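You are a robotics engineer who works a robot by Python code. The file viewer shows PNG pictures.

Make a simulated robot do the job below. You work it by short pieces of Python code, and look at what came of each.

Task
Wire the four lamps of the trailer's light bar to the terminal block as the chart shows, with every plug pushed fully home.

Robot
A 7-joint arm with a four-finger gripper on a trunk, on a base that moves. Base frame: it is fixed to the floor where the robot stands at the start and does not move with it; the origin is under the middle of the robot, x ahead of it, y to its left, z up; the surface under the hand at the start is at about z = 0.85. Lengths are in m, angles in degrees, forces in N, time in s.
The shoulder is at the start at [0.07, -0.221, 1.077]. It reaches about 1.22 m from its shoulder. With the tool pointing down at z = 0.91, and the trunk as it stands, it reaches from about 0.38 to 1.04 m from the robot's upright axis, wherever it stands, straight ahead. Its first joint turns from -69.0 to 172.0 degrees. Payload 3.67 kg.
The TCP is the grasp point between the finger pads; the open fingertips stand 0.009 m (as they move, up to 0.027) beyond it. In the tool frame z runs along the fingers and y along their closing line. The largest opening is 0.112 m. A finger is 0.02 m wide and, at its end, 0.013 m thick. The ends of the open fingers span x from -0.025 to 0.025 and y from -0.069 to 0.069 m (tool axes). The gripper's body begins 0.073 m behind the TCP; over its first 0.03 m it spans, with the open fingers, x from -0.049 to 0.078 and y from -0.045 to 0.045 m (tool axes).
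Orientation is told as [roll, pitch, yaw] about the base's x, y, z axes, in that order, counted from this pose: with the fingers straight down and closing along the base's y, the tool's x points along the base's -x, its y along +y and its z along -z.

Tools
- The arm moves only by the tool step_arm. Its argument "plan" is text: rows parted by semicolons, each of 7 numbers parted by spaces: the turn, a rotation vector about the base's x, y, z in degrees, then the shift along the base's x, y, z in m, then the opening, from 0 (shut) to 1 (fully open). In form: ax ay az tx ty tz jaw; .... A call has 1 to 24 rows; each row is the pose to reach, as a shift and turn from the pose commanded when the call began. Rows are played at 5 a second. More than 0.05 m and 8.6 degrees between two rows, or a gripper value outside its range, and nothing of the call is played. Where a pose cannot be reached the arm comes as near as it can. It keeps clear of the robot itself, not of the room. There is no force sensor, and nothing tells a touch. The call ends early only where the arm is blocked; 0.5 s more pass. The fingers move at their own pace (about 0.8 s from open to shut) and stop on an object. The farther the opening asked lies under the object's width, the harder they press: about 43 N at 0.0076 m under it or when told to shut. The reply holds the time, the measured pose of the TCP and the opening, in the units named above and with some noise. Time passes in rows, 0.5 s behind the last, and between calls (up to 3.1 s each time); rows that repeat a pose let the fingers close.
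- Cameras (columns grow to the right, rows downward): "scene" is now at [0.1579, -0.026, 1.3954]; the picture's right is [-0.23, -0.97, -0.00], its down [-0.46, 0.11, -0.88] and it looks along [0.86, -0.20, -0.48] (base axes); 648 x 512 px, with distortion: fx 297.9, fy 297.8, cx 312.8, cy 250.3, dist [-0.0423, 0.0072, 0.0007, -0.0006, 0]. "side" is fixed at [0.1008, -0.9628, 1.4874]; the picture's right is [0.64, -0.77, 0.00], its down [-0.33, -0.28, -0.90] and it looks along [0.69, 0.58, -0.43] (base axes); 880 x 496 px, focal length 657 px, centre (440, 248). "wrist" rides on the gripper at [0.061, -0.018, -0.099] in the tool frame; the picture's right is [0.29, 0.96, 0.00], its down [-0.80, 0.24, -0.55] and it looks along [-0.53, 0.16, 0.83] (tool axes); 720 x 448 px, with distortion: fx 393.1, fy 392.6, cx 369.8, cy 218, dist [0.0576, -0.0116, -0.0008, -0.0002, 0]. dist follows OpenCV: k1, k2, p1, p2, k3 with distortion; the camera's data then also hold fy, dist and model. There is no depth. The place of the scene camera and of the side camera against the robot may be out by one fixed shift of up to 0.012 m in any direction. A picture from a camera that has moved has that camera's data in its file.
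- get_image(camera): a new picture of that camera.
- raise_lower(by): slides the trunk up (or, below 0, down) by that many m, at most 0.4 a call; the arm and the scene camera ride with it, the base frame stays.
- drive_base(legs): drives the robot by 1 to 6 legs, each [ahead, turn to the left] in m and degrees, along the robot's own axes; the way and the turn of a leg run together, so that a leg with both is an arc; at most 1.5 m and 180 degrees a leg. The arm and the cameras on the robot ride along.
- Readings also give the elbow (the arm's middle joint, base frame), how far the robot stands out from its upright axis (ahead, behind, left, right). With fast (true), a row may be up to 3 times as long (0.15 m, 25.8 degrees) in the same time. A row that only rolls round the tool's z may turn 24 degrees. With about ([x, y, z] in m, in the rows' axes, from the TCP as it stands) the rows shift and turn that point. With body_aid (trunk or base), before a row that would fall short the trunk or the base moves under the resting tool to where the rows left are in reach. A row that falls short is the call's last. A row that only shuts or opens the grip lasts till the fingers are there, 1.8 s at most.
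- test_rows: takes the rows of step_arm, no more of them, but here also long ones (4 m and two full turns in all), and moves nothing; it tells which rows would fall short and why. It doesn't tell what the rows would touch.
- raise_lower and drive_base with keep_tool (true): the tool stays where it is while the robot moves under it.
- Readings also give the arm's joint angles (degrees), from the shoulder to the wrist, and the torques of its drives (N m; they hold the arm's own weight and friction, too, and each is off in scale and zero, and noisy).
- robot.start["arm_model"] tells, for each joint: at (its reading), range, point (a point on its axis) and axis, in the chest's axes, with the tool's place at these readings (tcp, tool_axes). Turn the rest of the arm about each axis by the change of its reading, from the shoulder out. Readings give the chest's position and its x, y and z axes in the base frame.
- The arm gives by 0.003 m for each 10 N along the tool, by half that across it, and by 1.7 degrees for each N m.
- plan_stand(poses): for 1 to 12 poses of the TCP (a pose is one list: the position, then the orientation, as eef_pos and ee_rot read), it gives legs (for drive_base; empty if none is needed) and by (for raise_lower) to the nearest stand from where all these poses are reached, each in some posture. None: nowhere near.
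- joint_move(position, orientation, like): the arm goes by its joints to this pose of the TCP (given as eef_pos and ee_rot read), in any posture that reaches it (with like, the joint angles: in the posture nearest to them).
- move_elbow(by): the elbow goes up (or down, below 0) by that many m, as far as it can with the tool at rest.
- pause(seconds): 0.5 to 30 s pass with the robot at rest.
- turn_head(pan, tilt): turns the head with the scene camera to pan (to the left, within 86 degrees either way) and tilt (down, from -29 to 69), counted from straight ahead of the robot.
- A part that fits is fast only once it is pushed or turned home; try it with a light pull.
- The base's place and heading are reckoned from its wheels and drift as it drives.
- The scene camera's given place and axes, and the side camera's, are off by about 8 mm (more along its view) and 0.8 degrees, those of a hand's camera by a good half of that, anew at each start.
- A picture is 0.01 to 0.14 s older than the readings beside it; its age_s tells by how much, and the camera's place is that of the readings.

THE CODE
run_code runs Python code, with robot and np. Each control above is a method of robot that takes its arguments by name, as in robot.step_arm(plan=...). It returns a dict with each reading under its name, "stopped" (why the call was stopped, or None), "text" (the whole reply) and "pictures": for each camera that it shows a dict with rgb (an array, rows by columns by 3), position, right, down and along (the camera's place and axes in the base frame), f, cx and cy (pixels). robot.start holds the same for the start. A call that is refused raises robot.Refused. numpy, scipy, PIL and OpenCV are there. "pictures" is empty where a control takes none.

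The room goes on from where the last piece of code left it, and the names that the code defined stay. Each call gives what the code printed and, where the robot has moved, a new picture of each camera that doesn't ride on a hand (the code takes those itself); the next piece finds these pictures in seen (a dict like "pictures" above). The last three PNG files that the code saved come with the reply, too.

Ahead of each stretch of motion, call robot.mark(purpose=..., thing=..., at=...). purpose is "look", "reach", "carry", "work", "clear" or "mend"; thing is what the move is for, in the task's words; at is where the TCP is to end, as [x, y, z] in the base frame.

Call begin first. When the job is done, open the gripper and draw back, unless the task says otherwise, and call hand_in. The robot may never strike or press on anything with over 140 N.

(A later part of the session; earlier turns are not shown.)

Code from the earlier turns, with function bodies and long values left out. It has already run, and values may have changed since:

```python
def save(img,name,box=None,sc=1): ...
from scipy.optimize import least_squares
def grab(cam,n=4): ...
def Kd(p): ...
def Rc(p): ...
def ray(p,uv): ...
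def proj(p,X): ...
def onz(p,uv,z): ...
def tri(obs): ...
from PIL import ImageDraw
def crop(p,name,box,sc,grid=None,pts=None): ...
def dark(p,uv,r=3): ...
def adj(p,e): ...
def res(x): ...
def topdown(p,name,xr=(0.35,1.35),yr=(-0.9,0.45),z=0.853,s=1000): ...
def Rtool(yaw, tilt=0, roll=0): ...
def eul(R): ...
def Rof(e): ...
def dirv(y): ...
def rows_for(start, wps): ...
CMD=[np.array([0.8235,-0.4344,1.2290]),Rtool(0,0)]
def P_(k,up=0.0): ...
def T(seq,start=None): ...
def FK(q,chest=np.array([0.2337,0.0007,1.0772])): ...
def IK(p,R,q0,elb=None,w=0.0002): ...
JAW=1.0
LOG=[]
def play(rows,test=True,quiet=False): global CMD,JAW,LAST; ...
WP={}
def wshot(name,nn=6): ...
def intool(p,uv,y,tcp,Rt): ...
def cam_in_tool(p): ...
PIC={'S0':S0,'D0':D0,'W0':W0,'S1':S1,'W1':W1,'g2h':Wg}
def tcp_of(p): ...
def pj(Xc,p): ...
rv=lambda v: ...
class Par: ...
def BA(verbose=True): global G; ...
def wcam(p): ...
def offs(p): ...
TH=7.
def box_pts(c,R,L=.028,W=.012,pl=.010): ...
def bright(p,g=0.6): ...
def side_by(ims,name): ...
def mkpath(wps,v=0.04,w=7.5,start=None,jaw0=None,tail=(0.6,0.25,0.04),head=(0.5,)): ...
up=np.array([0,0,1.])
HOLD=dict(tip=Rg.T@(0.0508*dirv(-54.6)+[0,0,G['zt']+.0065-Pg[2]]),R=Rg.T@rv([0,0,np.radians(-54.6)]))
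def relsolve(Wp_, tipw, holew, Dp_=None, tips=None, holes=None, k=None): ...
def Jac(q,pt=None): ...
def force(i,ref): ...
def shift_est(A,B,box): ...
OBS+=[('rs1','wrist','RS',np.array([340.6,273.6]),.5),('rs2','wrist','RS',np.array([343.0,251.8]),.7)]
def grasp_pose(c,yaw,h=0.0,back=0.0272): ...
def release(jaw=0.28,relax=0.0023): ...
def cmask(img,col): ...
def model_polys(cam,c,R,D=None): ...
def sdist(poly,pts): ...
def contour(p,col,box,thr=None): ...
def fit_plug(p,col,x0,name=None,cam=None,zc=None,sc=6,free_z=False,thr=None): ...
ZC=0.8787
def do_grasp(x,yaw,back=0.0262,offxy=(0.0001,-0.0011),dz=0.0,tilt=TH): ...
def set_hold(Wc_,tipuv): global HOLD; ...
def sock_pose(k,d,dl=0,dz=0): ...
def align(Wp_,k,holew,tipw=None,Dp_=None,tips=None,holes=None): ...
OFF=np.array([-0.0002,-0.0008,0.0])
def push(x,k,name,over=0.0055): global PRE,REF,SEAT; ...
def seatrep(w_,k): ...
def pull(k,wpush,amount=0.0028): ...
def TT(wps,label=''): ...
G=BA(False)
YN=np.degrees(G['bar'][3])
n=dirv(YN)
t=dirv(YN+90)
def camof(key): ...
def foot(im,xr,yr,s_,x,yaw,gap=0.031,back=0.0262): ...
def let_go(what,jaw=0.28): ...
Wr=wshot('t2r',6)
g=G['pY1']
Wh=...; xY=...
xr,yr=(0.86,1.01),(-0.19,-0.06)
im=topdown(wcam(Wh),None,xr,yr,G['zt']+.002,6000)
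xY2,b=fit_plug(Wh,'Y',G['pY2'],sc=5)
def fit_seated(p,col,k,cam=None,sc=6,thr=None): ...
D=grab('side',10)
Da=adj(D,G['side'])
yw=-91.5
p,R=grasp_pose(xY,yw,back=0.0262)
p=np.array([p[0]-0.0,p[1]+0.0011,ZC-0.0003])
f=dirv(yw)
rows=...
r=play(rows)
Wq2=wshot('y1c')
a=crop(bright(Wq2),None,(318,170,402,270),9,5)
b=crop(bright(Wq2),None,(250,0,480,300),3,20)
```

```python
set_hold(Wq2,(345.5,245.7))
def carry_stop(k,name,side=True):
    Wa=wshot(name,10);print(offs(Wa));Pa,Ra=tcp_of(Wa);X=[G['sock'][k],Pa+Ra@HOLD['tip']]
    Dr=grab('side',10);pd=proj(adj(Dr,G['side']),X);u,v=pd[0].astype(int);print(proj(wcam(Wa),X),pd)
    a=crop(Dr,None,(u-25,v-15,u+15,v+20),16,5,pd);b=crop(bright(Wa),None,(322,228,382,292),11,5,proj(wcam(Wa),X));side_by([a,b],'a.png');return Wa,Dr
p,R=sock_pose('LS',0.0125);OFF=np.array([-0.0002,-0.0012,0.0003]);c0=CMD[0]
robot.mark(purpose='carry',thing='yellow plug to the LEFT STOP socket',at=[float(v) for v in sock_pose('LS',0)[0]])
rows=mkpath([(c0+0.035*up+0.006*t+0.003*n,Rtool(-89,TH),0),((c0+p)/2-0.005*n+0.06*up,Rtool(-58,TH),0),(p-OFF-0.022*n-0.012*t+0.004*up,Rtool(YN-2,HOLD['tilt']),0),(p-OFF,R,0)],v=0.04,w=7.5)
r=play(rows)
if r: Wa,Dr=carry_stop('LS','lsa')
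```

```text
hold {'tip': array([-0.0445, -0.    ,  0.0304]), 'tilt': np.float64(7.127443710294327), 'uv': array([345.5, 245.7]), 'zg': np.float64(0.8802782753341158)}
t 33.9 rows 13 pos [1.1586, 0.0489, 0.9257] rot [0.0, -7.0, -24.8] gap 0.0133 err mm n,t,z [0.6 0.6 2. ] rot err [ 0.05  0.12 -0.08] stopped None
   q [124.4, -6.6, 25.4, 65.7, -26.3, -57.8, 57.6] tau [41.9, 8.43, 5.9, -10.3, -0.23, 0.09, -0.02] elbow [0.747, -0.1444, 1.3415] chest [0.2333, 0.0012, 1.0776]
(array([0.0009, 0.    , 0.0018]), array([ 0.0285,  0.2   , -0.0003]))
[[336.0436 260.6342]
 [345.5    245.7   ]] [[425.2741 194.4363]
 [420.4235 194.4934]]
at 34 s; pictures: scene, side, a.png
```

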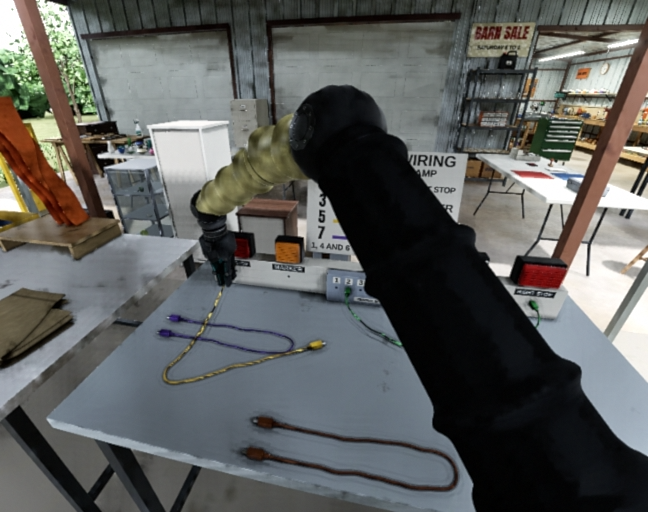

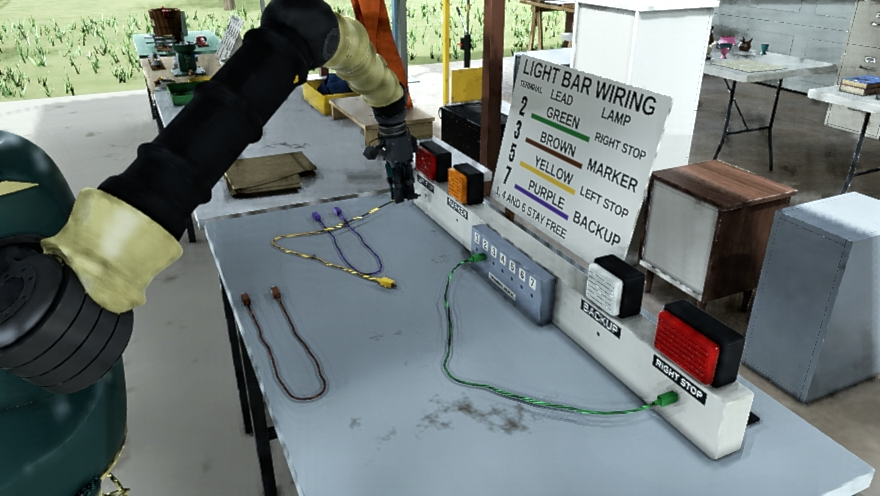

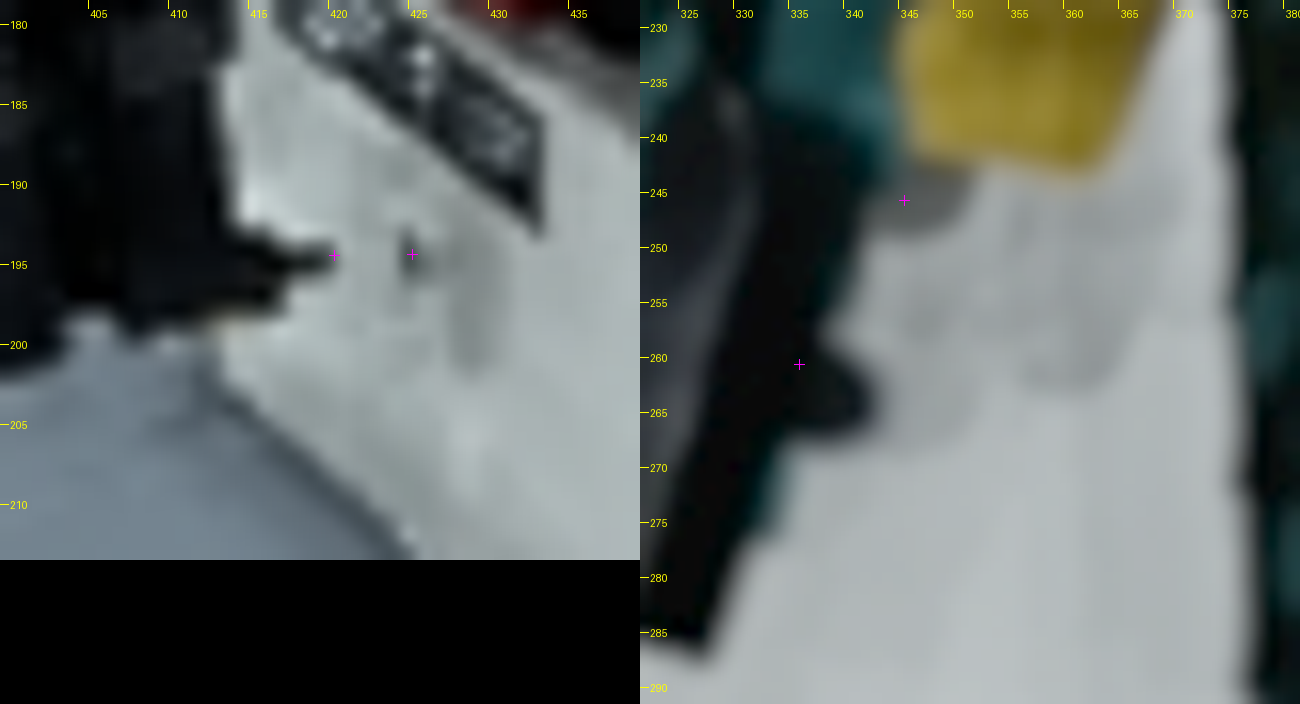

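```python
set_hold(Wq2,(345.8,245.0))
x=align(Wa,'LS',(336.6,262.7),None,Dr,(419.7,194.7),(425.1,194.5))
PIC['lsa']=Wa;OBS.append(('lsa','wrist','LS',np.array([336.6,262.7]),.7))
# stop 2 mm short first: the offset is larger here and the arm is stretched
PRE=CMD[0].copy();p=PRE+((x[0]-5.0)*n+x[1]*t+x[2]*up)*1e-3
r=play(mkpath([(p,CMD[1],0)],head=(),tail=(0.8,0.19,0.01)))
Wa,Dr=carry_stop('LS','lsb')
```

```text
hold {'tip': array([-0.0441, -0.    ,  0.0303]), 'tilt': np.float64(7.127443710294327), 'uv': array([345.8, 245. ]), 'zg': np.float64(0.8802782753341158)}
prior [12.52 -1.6  -1.33] -> hole minus tip centre (n,t,z) mm [13.43 -1.1  -1.07] res [ 0.9  0.2  0.4 -0.  -0.3 -0.3 -0.3]
t 34.9 rows 3 pos [1.1654, 0.0438, 0.9232] rot [0.0, -6.9, -24.8] gap 0.0133 err mm n,t,z [ 0.5 -0.1  0.6] rot err [ 0.1   0.21 -0.08] stopped None
   q [123.8, -6.5, 25.2, 64.6, -26.2, -58.3, 57.0] tau [41.96, 7.39, 5.51, -10.87, -0.09, 0.0, -0.04] elbow [0.7483, -0.1474, 1.3377] chest [0.2335, 0.0012, 1.0776]
(array([-0.0001, -0.0007,  0.0007]), array([ 0.0632,  0.2074, -0.021 ]))
[[344.4298 253.9057]
 [345.8    245.    ]] [[425.2741 194.4363]
 [423.5896 195.1608]]
at 35 s; pictures: scene, side, a.png
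```

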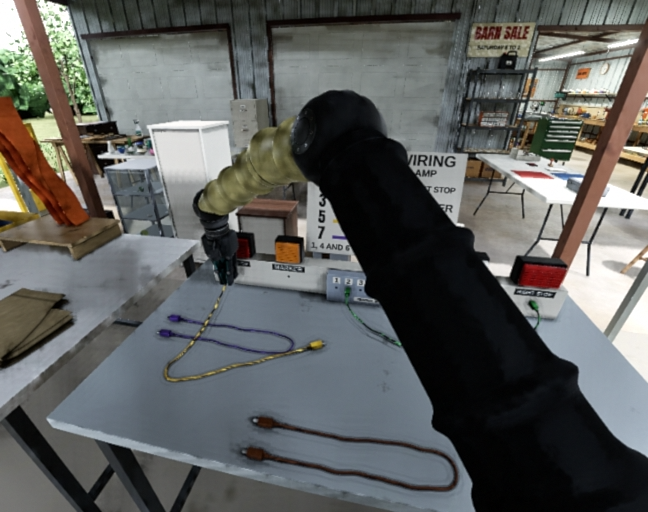

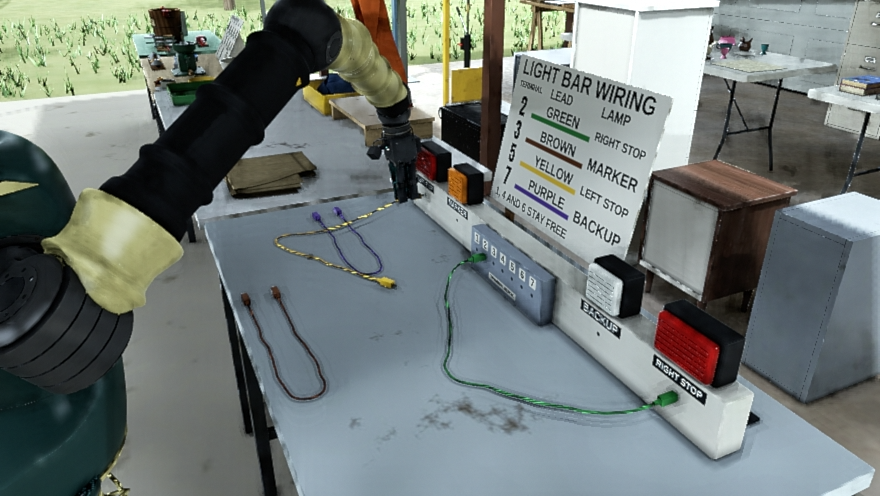

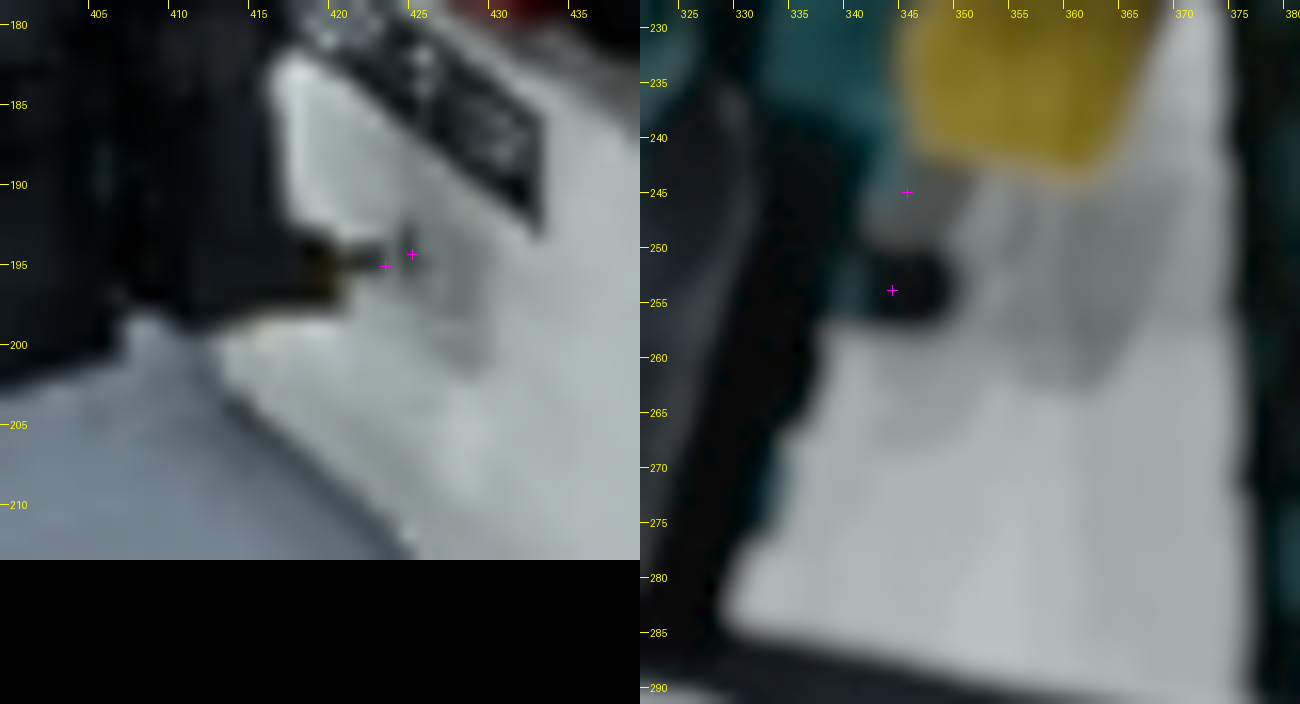

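```python
def push(x,k,name,over=0.006):
    global REF,PRE,SEAT
    REF=len(LOG)-1;PRE=CMD[0].copy();a=x[0]*1e-3;lat=(x[1]*t+x[2]*up)*1e-3;SEAT=PRE+lat+(a+0.0075)*n
    robot.mark(purpose='work',thing=name,at=[float(v) for v in SEAT])
    ds=([a-0.0055] if a>0.008 else [])+[a-0.002,a+0.002,a+0.006,a+0.010,a+0.0075+over,a+0.0075+over+0.0002]
    r=play([(PRE+lat+d*n,CMD[1],0) for d in ds]);print('force',force(-1,REF))
    w_=wshot(k+'push',8);seatrep(w_,k)
    Dr=grab('side',10);u,v=proj(adj(Dr,G['side']),G['sock'][k])[0].astype(int)
    a=crop(bright(Dr),None,(u-25,v-15,u+15,v+20),16,5);b=crop(bright(w_),None,(312,200,392,305),8,5);side_by([a,b],'a.png');return w_
x=align(Wa,'LS',(344.2,252.6),None,Dr,(422.9,194.7),(425.1,194.5))
PIC['lsb']=Wa;OBS.append(('lsb','wrist','LS',np.array([344.2,252.6]),.7))
Wc=push(x,'LS','push the yellow plug home in LEFT STOP')
```

```text
prior [4.74 0.64 0.85] -> hole minus tip centre (n,t,z) mm [4.78 0.43 0.14] res [ 0.  -0.1 -1.  -0.2  0.2 -1.2 -0.6]
t 36.2 rows 6 pos [1.1779, 0.0386, 0.9232] rot [-0.1, -6.6, -24.9] gap 0.0133 err mm n,t,z [-4.4 -0.   0.5] rot err [ 0.13  0.52 -0.19] stopped None
   q [122.2, -6.4, 25.0, 61.5, -25.9, -60.0, 55.8] tau [43.54, 13.52, -1.83, -15.33, -3.18, 2.62, -0.18] elbow [0.7604, -0.1469, 1.3262] chest [0.232, 0.002, 1.0787]
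force [18.5  0.9 -3.9]
socket minus tip centre [-8.8 -0.7  0.9] (seated: -7.5)
at 36 s; pictures: scene, side, a.png
```

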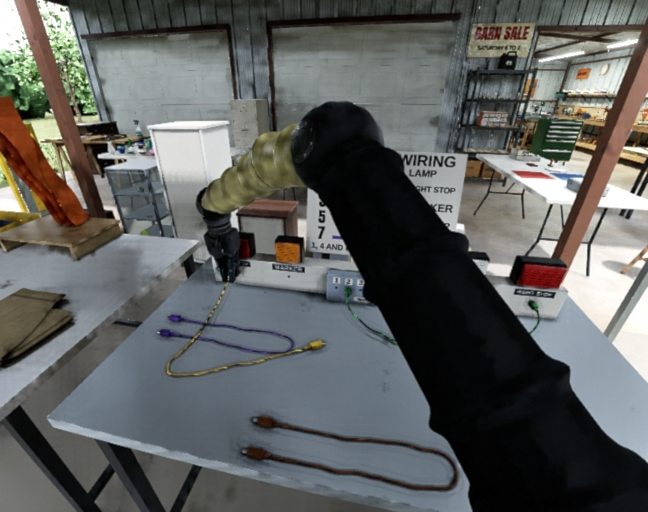

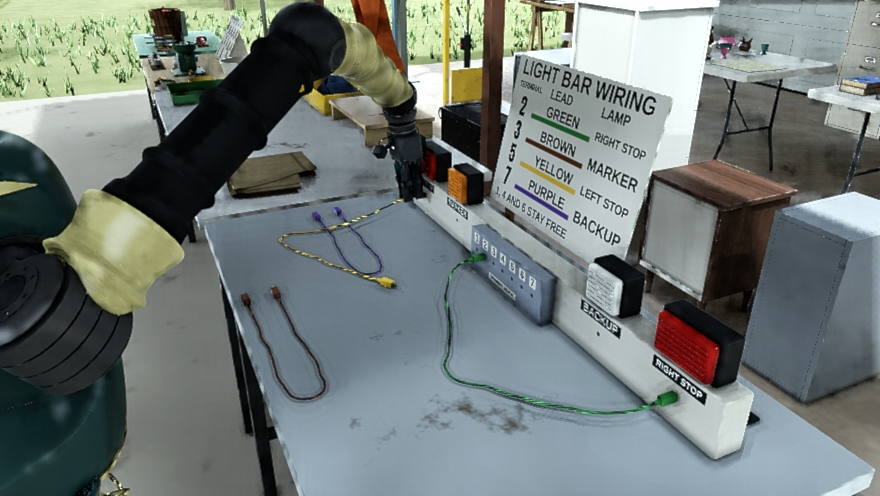

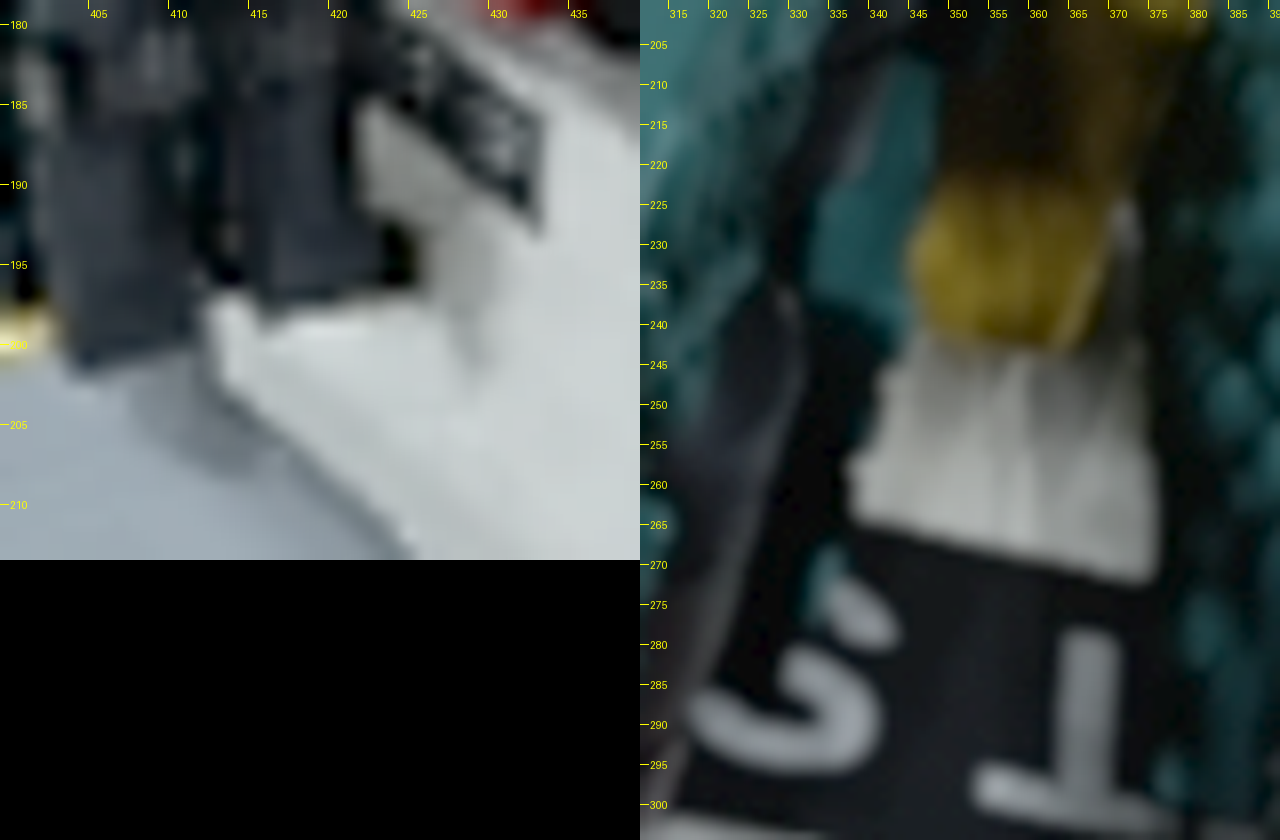

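```python
def pull(k,wpush,amount=0.0027):
    global SEAT
    P,R=tcp_of(wpush);e0=(LOG[REF]['pos']-LOG[REF]['cmd'][0])@n
    sn=(P@n+LOG[-1]['pos']@n)/2-0.5*e0-0.0002;SEAT=SEAT+(sn-SEAT@n)*n
    tgt=SEAT-amount*n
    r=play([((CMD[0]+tgt*2)/3,CMD[1],0),(tgt,CMD[1],0),(tgt-0.0001*n,CMD[1],0)]);print('force',force(-1,REF))
    w_=wshot(k+'pull',8);seatrep(w_,k);print('face shift px',shift_est(wpush,w_,(340,258,374,298)),'plug shift',shift_est(wpush,w_,(347,228,370,250)))
    a=crop(bright(wpush),None,(312,200,392,305),6,5);b=crop(bright(w_),None,(312,200,392,305),6,5);side_by([a,b],'a.png');return w_
Wf=pull('LS',Wc)
S2=grab('scene',6);S2a=adj(S2,G['scene']);topdown(S2a,'b.png',(0.8,1.25),(-0.3,0.3),G['zt']+.003,2000)
xs,im=fit_plug(S2,'Y',xY2,cam=S2a,sc=10)
```

```text
t 36.9 rows 3 pos [1.1776, 0.0386, 0.9219] rot [0.1, -7.4, -24.6] gap 0.0133 err mm n,t,z [ 3.1 -0.1 -0.8] rot err [-0.02 -0.29  0.13] stopped None
   q [122.8, -6.1, 25.6, 62.7, -27.2, -59.0, 56.6] tau [42.29, 7.6, 5.85, -9.89, 0.28, -0.85, 0.11] elbow [0.7543, -0.1532, 1.328] chest [0.2338, 0.0012, 1.0757]
force [-3.5 -2.2  1.4]
socket minus tip centre [-8.7 -0.1  1.3] (seated: -7.5)
face shift px (array([0.1 , 0.53]), 0.998) plug shift (array([-0.02,  0.03]), 0.986)
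fit [ 0.8939 -0.1573] yaw -85.53 grow 0.54 rms 0.39 35
at 37 s; pictures: scene, side, a.png, b.png
```

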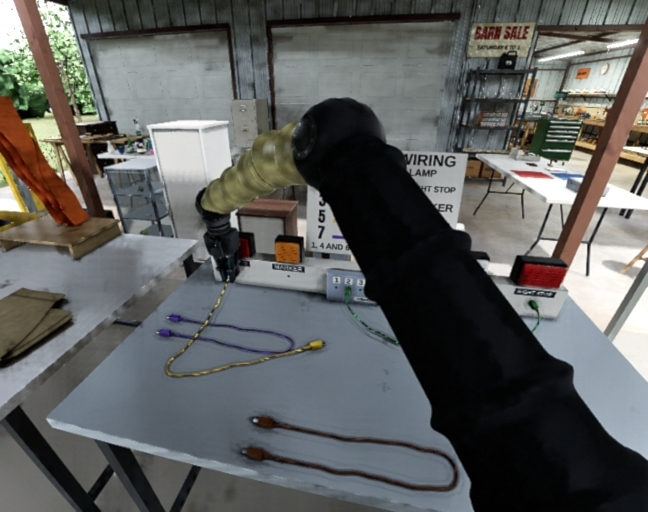

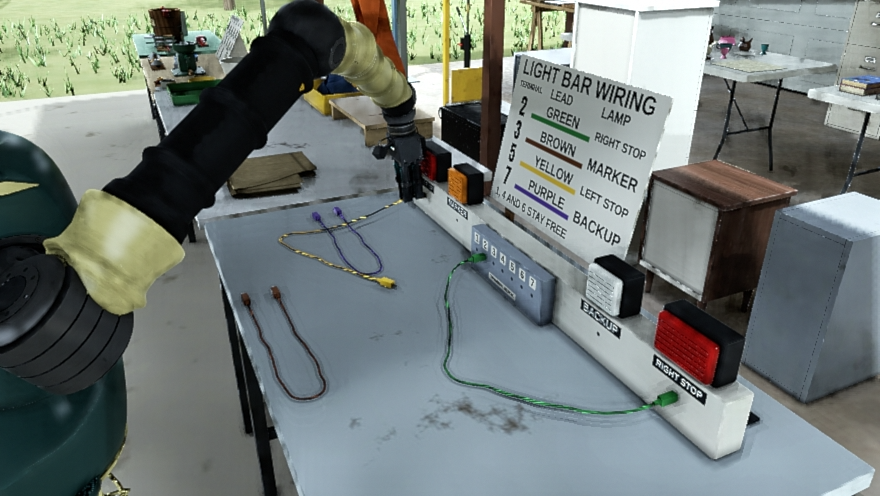

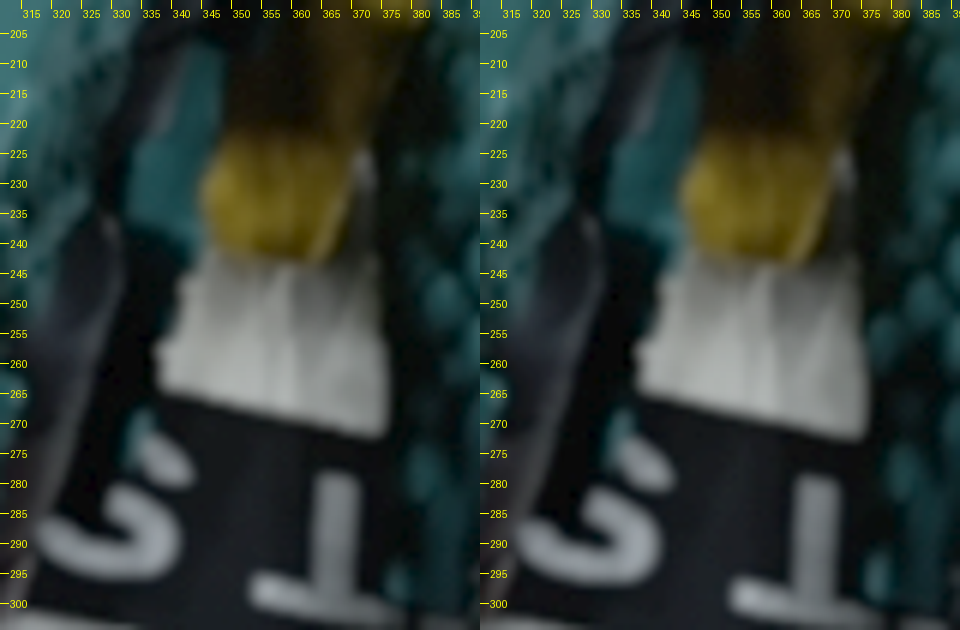

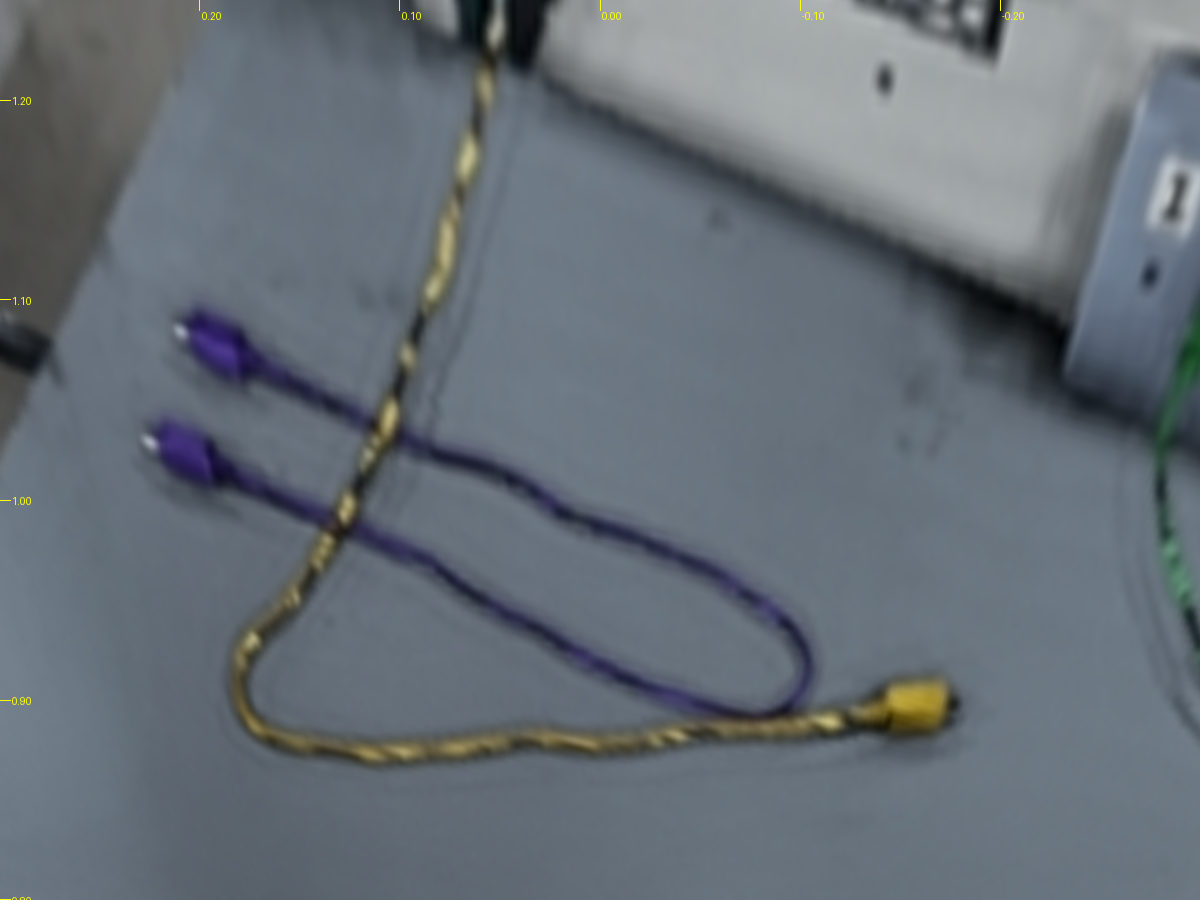

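```python
r=play(let_go('yellow plug in LEFT STOP'),quiet=True)
Wr=wshot('lsr',6)
p,R=grasp_pose(xY2,-85,0.024,back=0.0262);p=p+0.003*dirv(-85)
robot.mark(purpose='reach',thing='yellow lead, second plug',at=[float(v) for v in grasp_pose(xY2,-85)[0]])
r=play(mkpath([(p*0.65+CMD[0]*0.35+0.03*up,Rtool(-65,TH),0.28),(p-OFF,R,0.26)],v=0.04,w=7.5))
if r:
    Wh=wshot('y2h');print(offs(Wh));xY,b=fit_plug(Wh,'Y',xY2)
    xr,yr=(0.85,0.96),(-0.19,-0.06);im=topdown(wcam(Wh),None,xr,yr,G['zt']+.002,5000);foot(im,xr,yr,5000,xY,np.degrees(xY[2]),gap=0.024)
    side_by([fit_seated(Wr,'Y','LS'),b,im],'a.png')
```

```text
t 38.4 rows 4 pos [1.1693, 0.0427, 0.9524] rot [0.1, -7.4, -24.6] gap 0.0306 err mm n,t,z [ 1.   0.1 -0.3] rot err [-0.02 -0.29  0.13] stopped None
t 41.3 rows 12 pos [0.8928, -0.1332, 0.9028] rot [-0.1, -7.0, -84.9] gap 0.0291 err mm n,t,z [ 0.4 -1.3 -0.3] rot err [-0.01  0.1   0.09] stopped None
   q [149.2, -6.3, 9.2, 114.8, -10.9, -35.2, 104.9] tau [28.06, 6.16, -2.07, -7.37, -0.17, -0.16, -0.07] elbow [0.5973, -0.1569, 1.5012] chest [0.2343, 0.0007, 1.0761]
(array([ 0.0004, -0.0009,  0.0002]), array([0.0695, 0.1689, 0.1404]))
fit [ 0.8942 -0.1553] yaw -84.95 grow 0.76 rms 0.7 173
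LS gap mm -0.3 roll 0 lat 0.32 grow -1.22 0.08
at 41 s; pictures: scene, side, a.png
```

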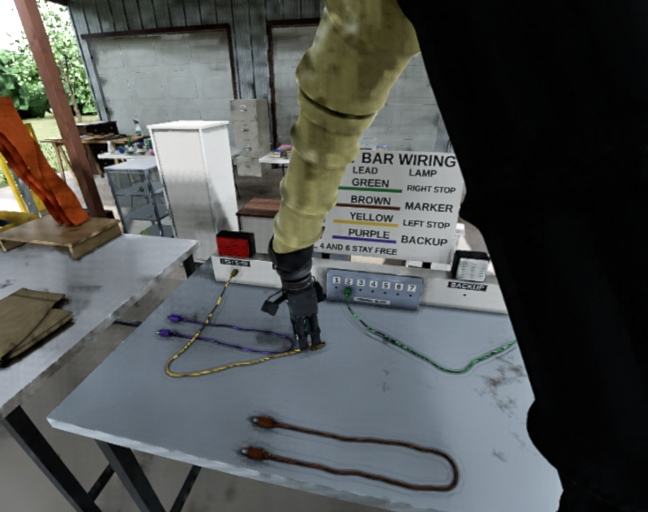

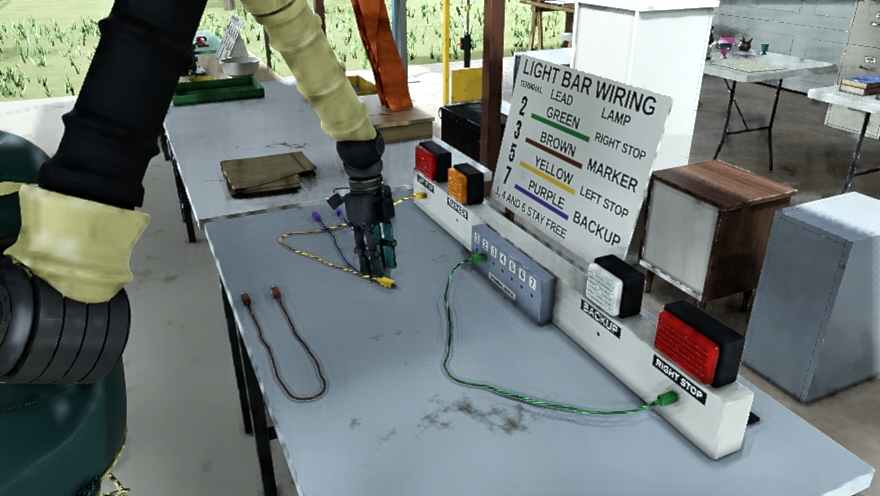

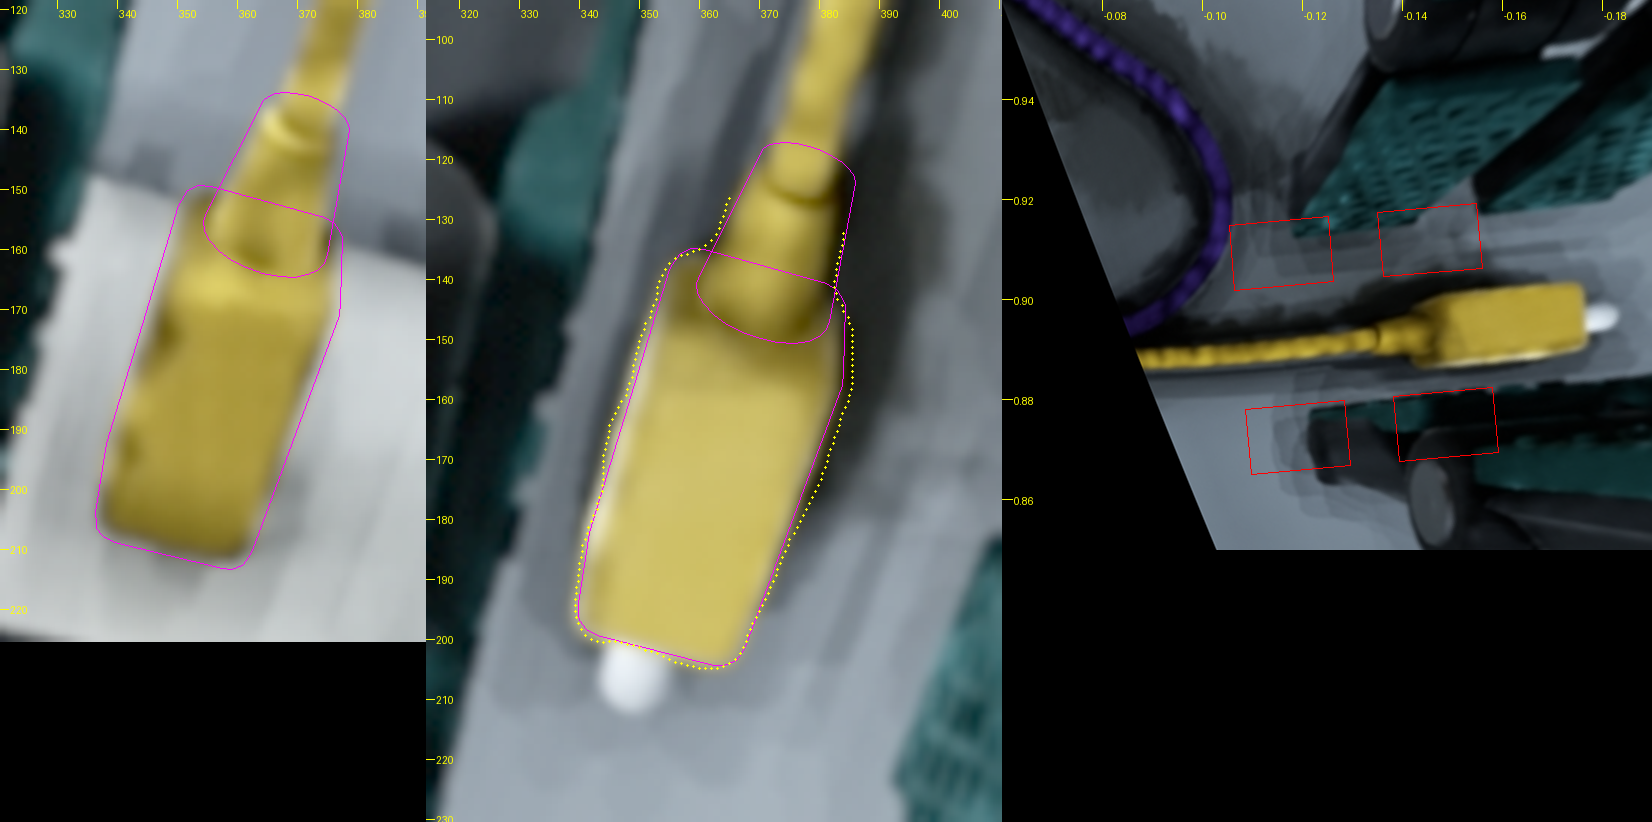

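```python
def do_grasp(x,yaw,back=0.0262,offxy=(0.0002,-0.0011),dz=0.0,tilt=TH,lead=0.0):
    p,R=grasp_pose(x,yaw,back=back);R=Rtool(yaw,tilt);p=np.array([p[0]-offxy[0],p[1]-offxy[1],ZC+dz]);h=CMD[0][2]-p[2];f=dirv(yaw)*lead
    rows=[(p+0.55*h*up+f,R,JAW),(p+0.12*h*up+f,R,min(JAW,0.24)),(p,R,0.21),(p,R,0.0)]
    return play(rows)
def grip_shot(name):
    W_=wshot(name);print(offs(W_),tcp_of(W_)[0])
    a=crop(bright(W_),None,(322,205,392,270),11,5);b=crop(bright(W_),None,(250,40,480,300),3,20);side_by([a,b],'a.png');return W_
r=do_grasp(xY,-84.7,back=0.0254,lead=0.002)
Wq3=grip_shot('y2c')
```

```text
t 42.7 rows 4 pos [0.8905, -0.1286, 0.8809] rot [0.2, -7.1, -85.0] gap 0.0132 err mm n,t,z [-1.2 -0.2  2.2] rot err [-0.08 -0.21 -0.28] stopped None
   q [147.3, -7.1, 9.1, 115.3, -11.4, -32.3, 106.1] tau [28.14, 5.61, -2.66, -6.25, -0.09, 0.19, 0.01] elbow [0.6112, -0.1541, 1.4906] chest [0.2341, 0.001, 1.0758]
(array([-0.0009, -0.0005,  0.0015]), array([-0.0494, -0.209 , -0.2143])) [ 0.8908 -0.1294  0.8802]
at 43 s; pictures: scene, side, a.png
```

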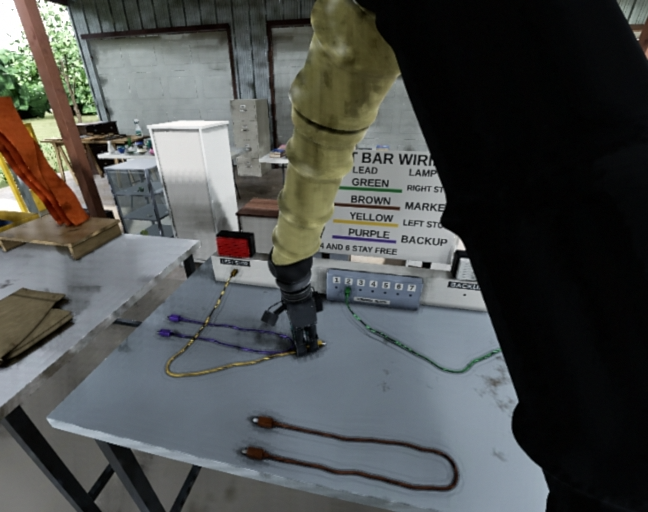

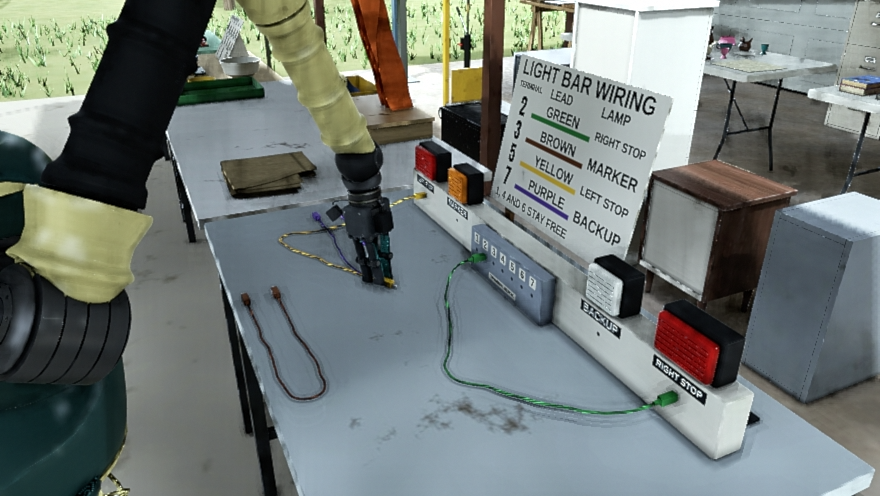

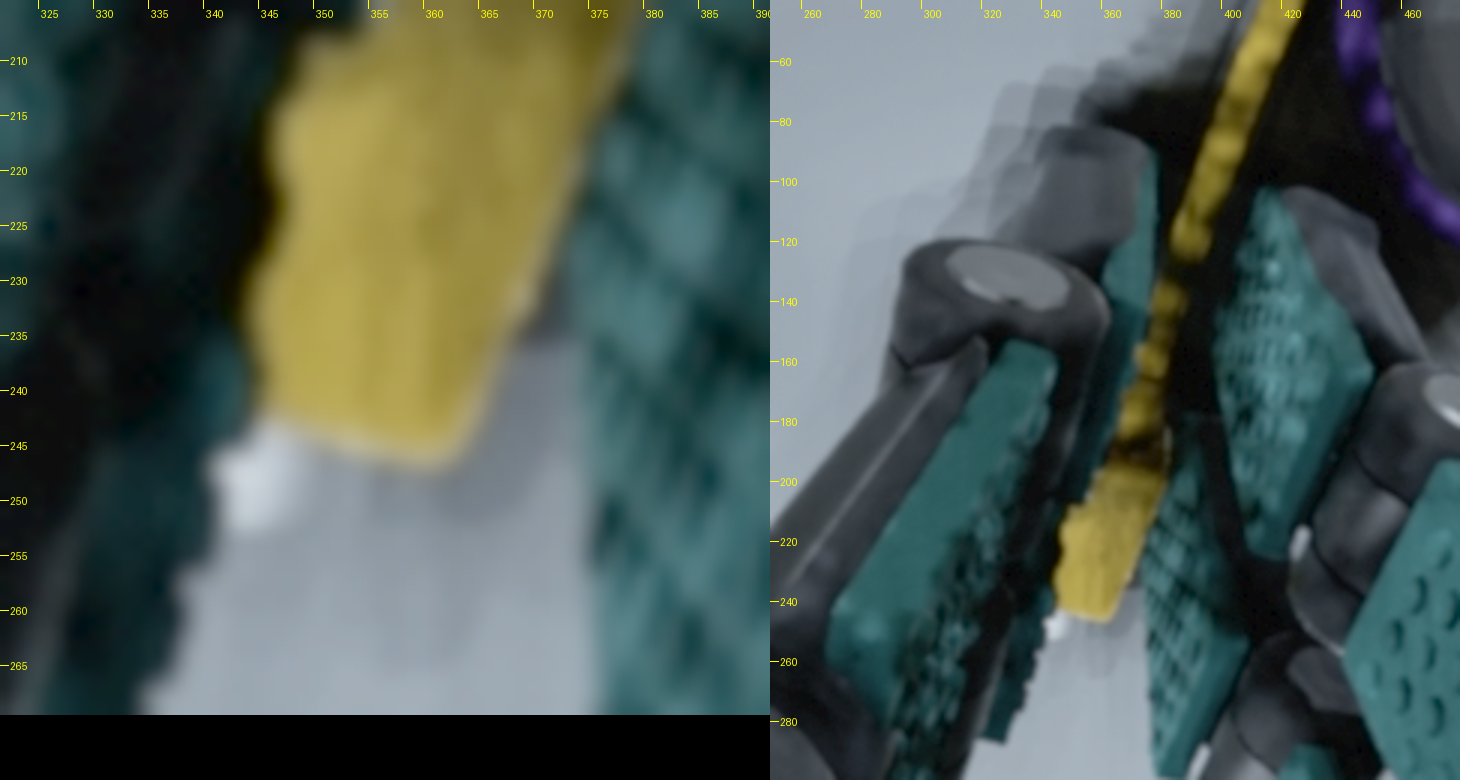

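```python
G=BA(False);YN=np.degrees(G['bar'][3]);n=dirv(YN);t=dirv(YN+90);print(YN,G['zt'],G['sock']['T4'],G['M'])
ZC=0.8792
set_hold(Wq3,(344.9,247.6))
p,R=sock_pose('T5',0.011);OFF=np.array([0.0,-0.001,0.0004]);c0=CMD[0]
robot.mark(purpose='carry',thing='yellow plug to terminal 5',at=[float(v) for v in sock_pose('T5',0)[0]])
rows=mkpath([(c0+0.05*up-0.008*t+0.003*n,Rtool(-82,TH),0),(c0*0.45+p*0.55-0.035*t-0.005*n+0.105*up,Rtool(-55,TH),0),(p-OFF-0.026*n-0.012*t+0.015*up,Rtool(YN-2,HOLD['tilt']),0),(p-OFF-0.008*n+0.001*up,R,0),(p-OFF,R,0)],v=0.04,w=7.5)
r=play(rows)
if r: Wa,Dr=carry_stop('T5','t5a')
```

```text
-24.727652662254762 0.8506555073064707 [ 1.0096 -0.3468  0.8995] [ 0.0606 -0.0193 -0.1056]
hold {'tip': array([-0.0456, -0.    ,  0.0303]), 'tilt': np.float64(7.0680771736569215), 'uv': array([344.9, 247.6]), 'zg': np.float64(0.8802246506034576)}
t 45.8 rows 13 pos [0.9409, -0.351, 0.9236] rot [-0.2, -7.0, -25.0] gap 0.0132 err mm n,t,z [-0.3  0.5 -0. ] rot err [-0.15  0.15 -0.3 ] stopped None
   q [149.6, 24.5, 5.2, 110.8, -43.2, -39.3, 49.6] tau [28.5, -18.25, 9.76, -7.35, -0.04, 0.06, -0.08] elbow [0.5741, -0.4315, 1.4683] chest [0.2343, 0.0008, 1.0762]
(array([ 0.0004, -0.0001,  0.0002]), array([-0.1757,  0.2009, -0.239 ]))
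[[337.5857 264.026 ]
 [344.9    247.6   ]] [[511.2312 278.3538]
 [505.804  279.5745]]
at 46 s; pictures: scene, side, a.png
```

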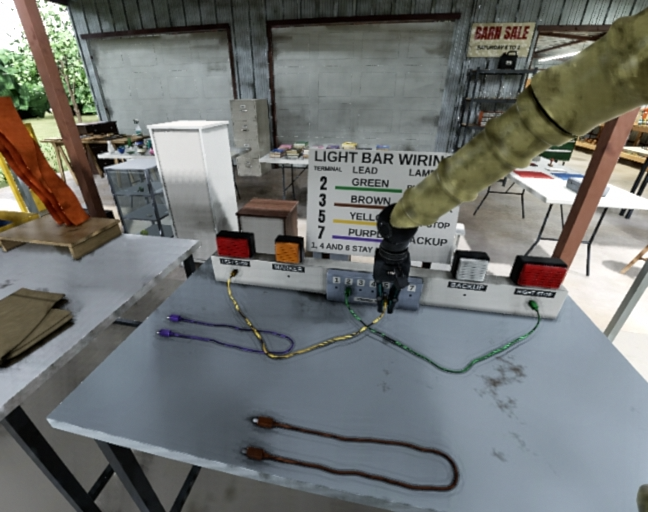

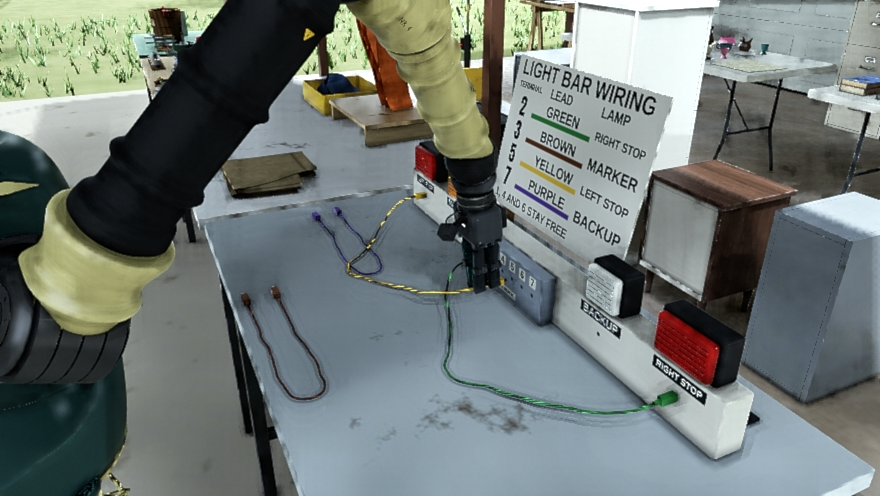

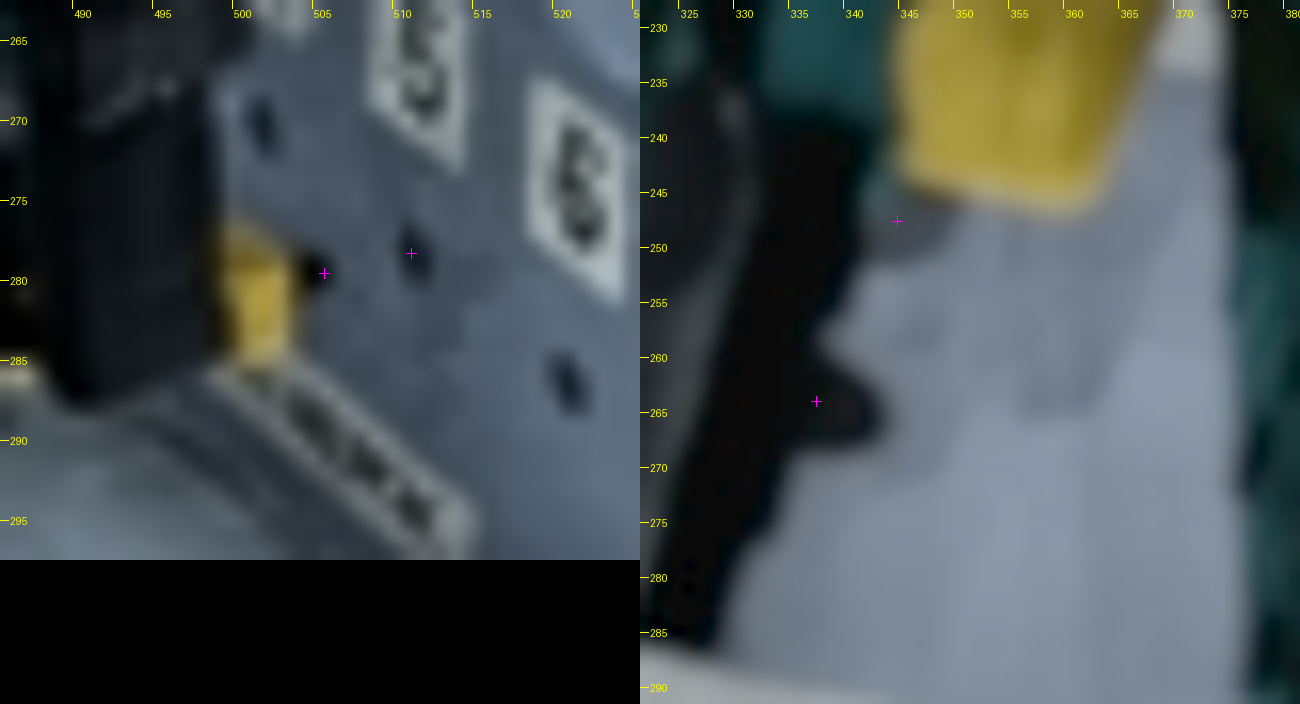

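```python
x=align(Wa,'T5',(337.3,263.7),(344.9,247.1),Dr,(505.6,279.5),(511.3,278.4))
PIC['t5a']=Wa;OBS.append(('t5a','wrist','T5',np.array([337.3,263.7]),.7))
Wc=push(x,'T5','push the yellow plug home in terminal 5')
```

```text
prior [11.05 -0.71  0.29] -> hole minus tip centre (n,t,z) mm [11.32 -0.8   0.19] res [ 0.3 -0.  -0.1 -0.1 -0.  -0.3 -0.2]
t 47.2 rows 7 pos [0.96, -0.3606, 0.9243] rot [0.2, -6.2, -24.8] gap 0.0132 err mm n,t,z [-3.9  0.6  0.5] rot err [ 0.54  0.71 -0.05] stopped None
   q [147.9, 25.6, 6.1, 107.4, -42.1, -41.5, 46.9] tau [31.7, -18.62, 7.62, -13.77, -2.51, 1.85, 0.09] elbow [0.5828, -0.4462, 1.4581] chest [0.2326, 0.0015, 1.0793]
force [14.2 -3.4  0.2]
socket minus tip centre [-8.5 -0.9  0.2] (seated: -7.5)
at 47 s; pictures: scene, side, a.png
```

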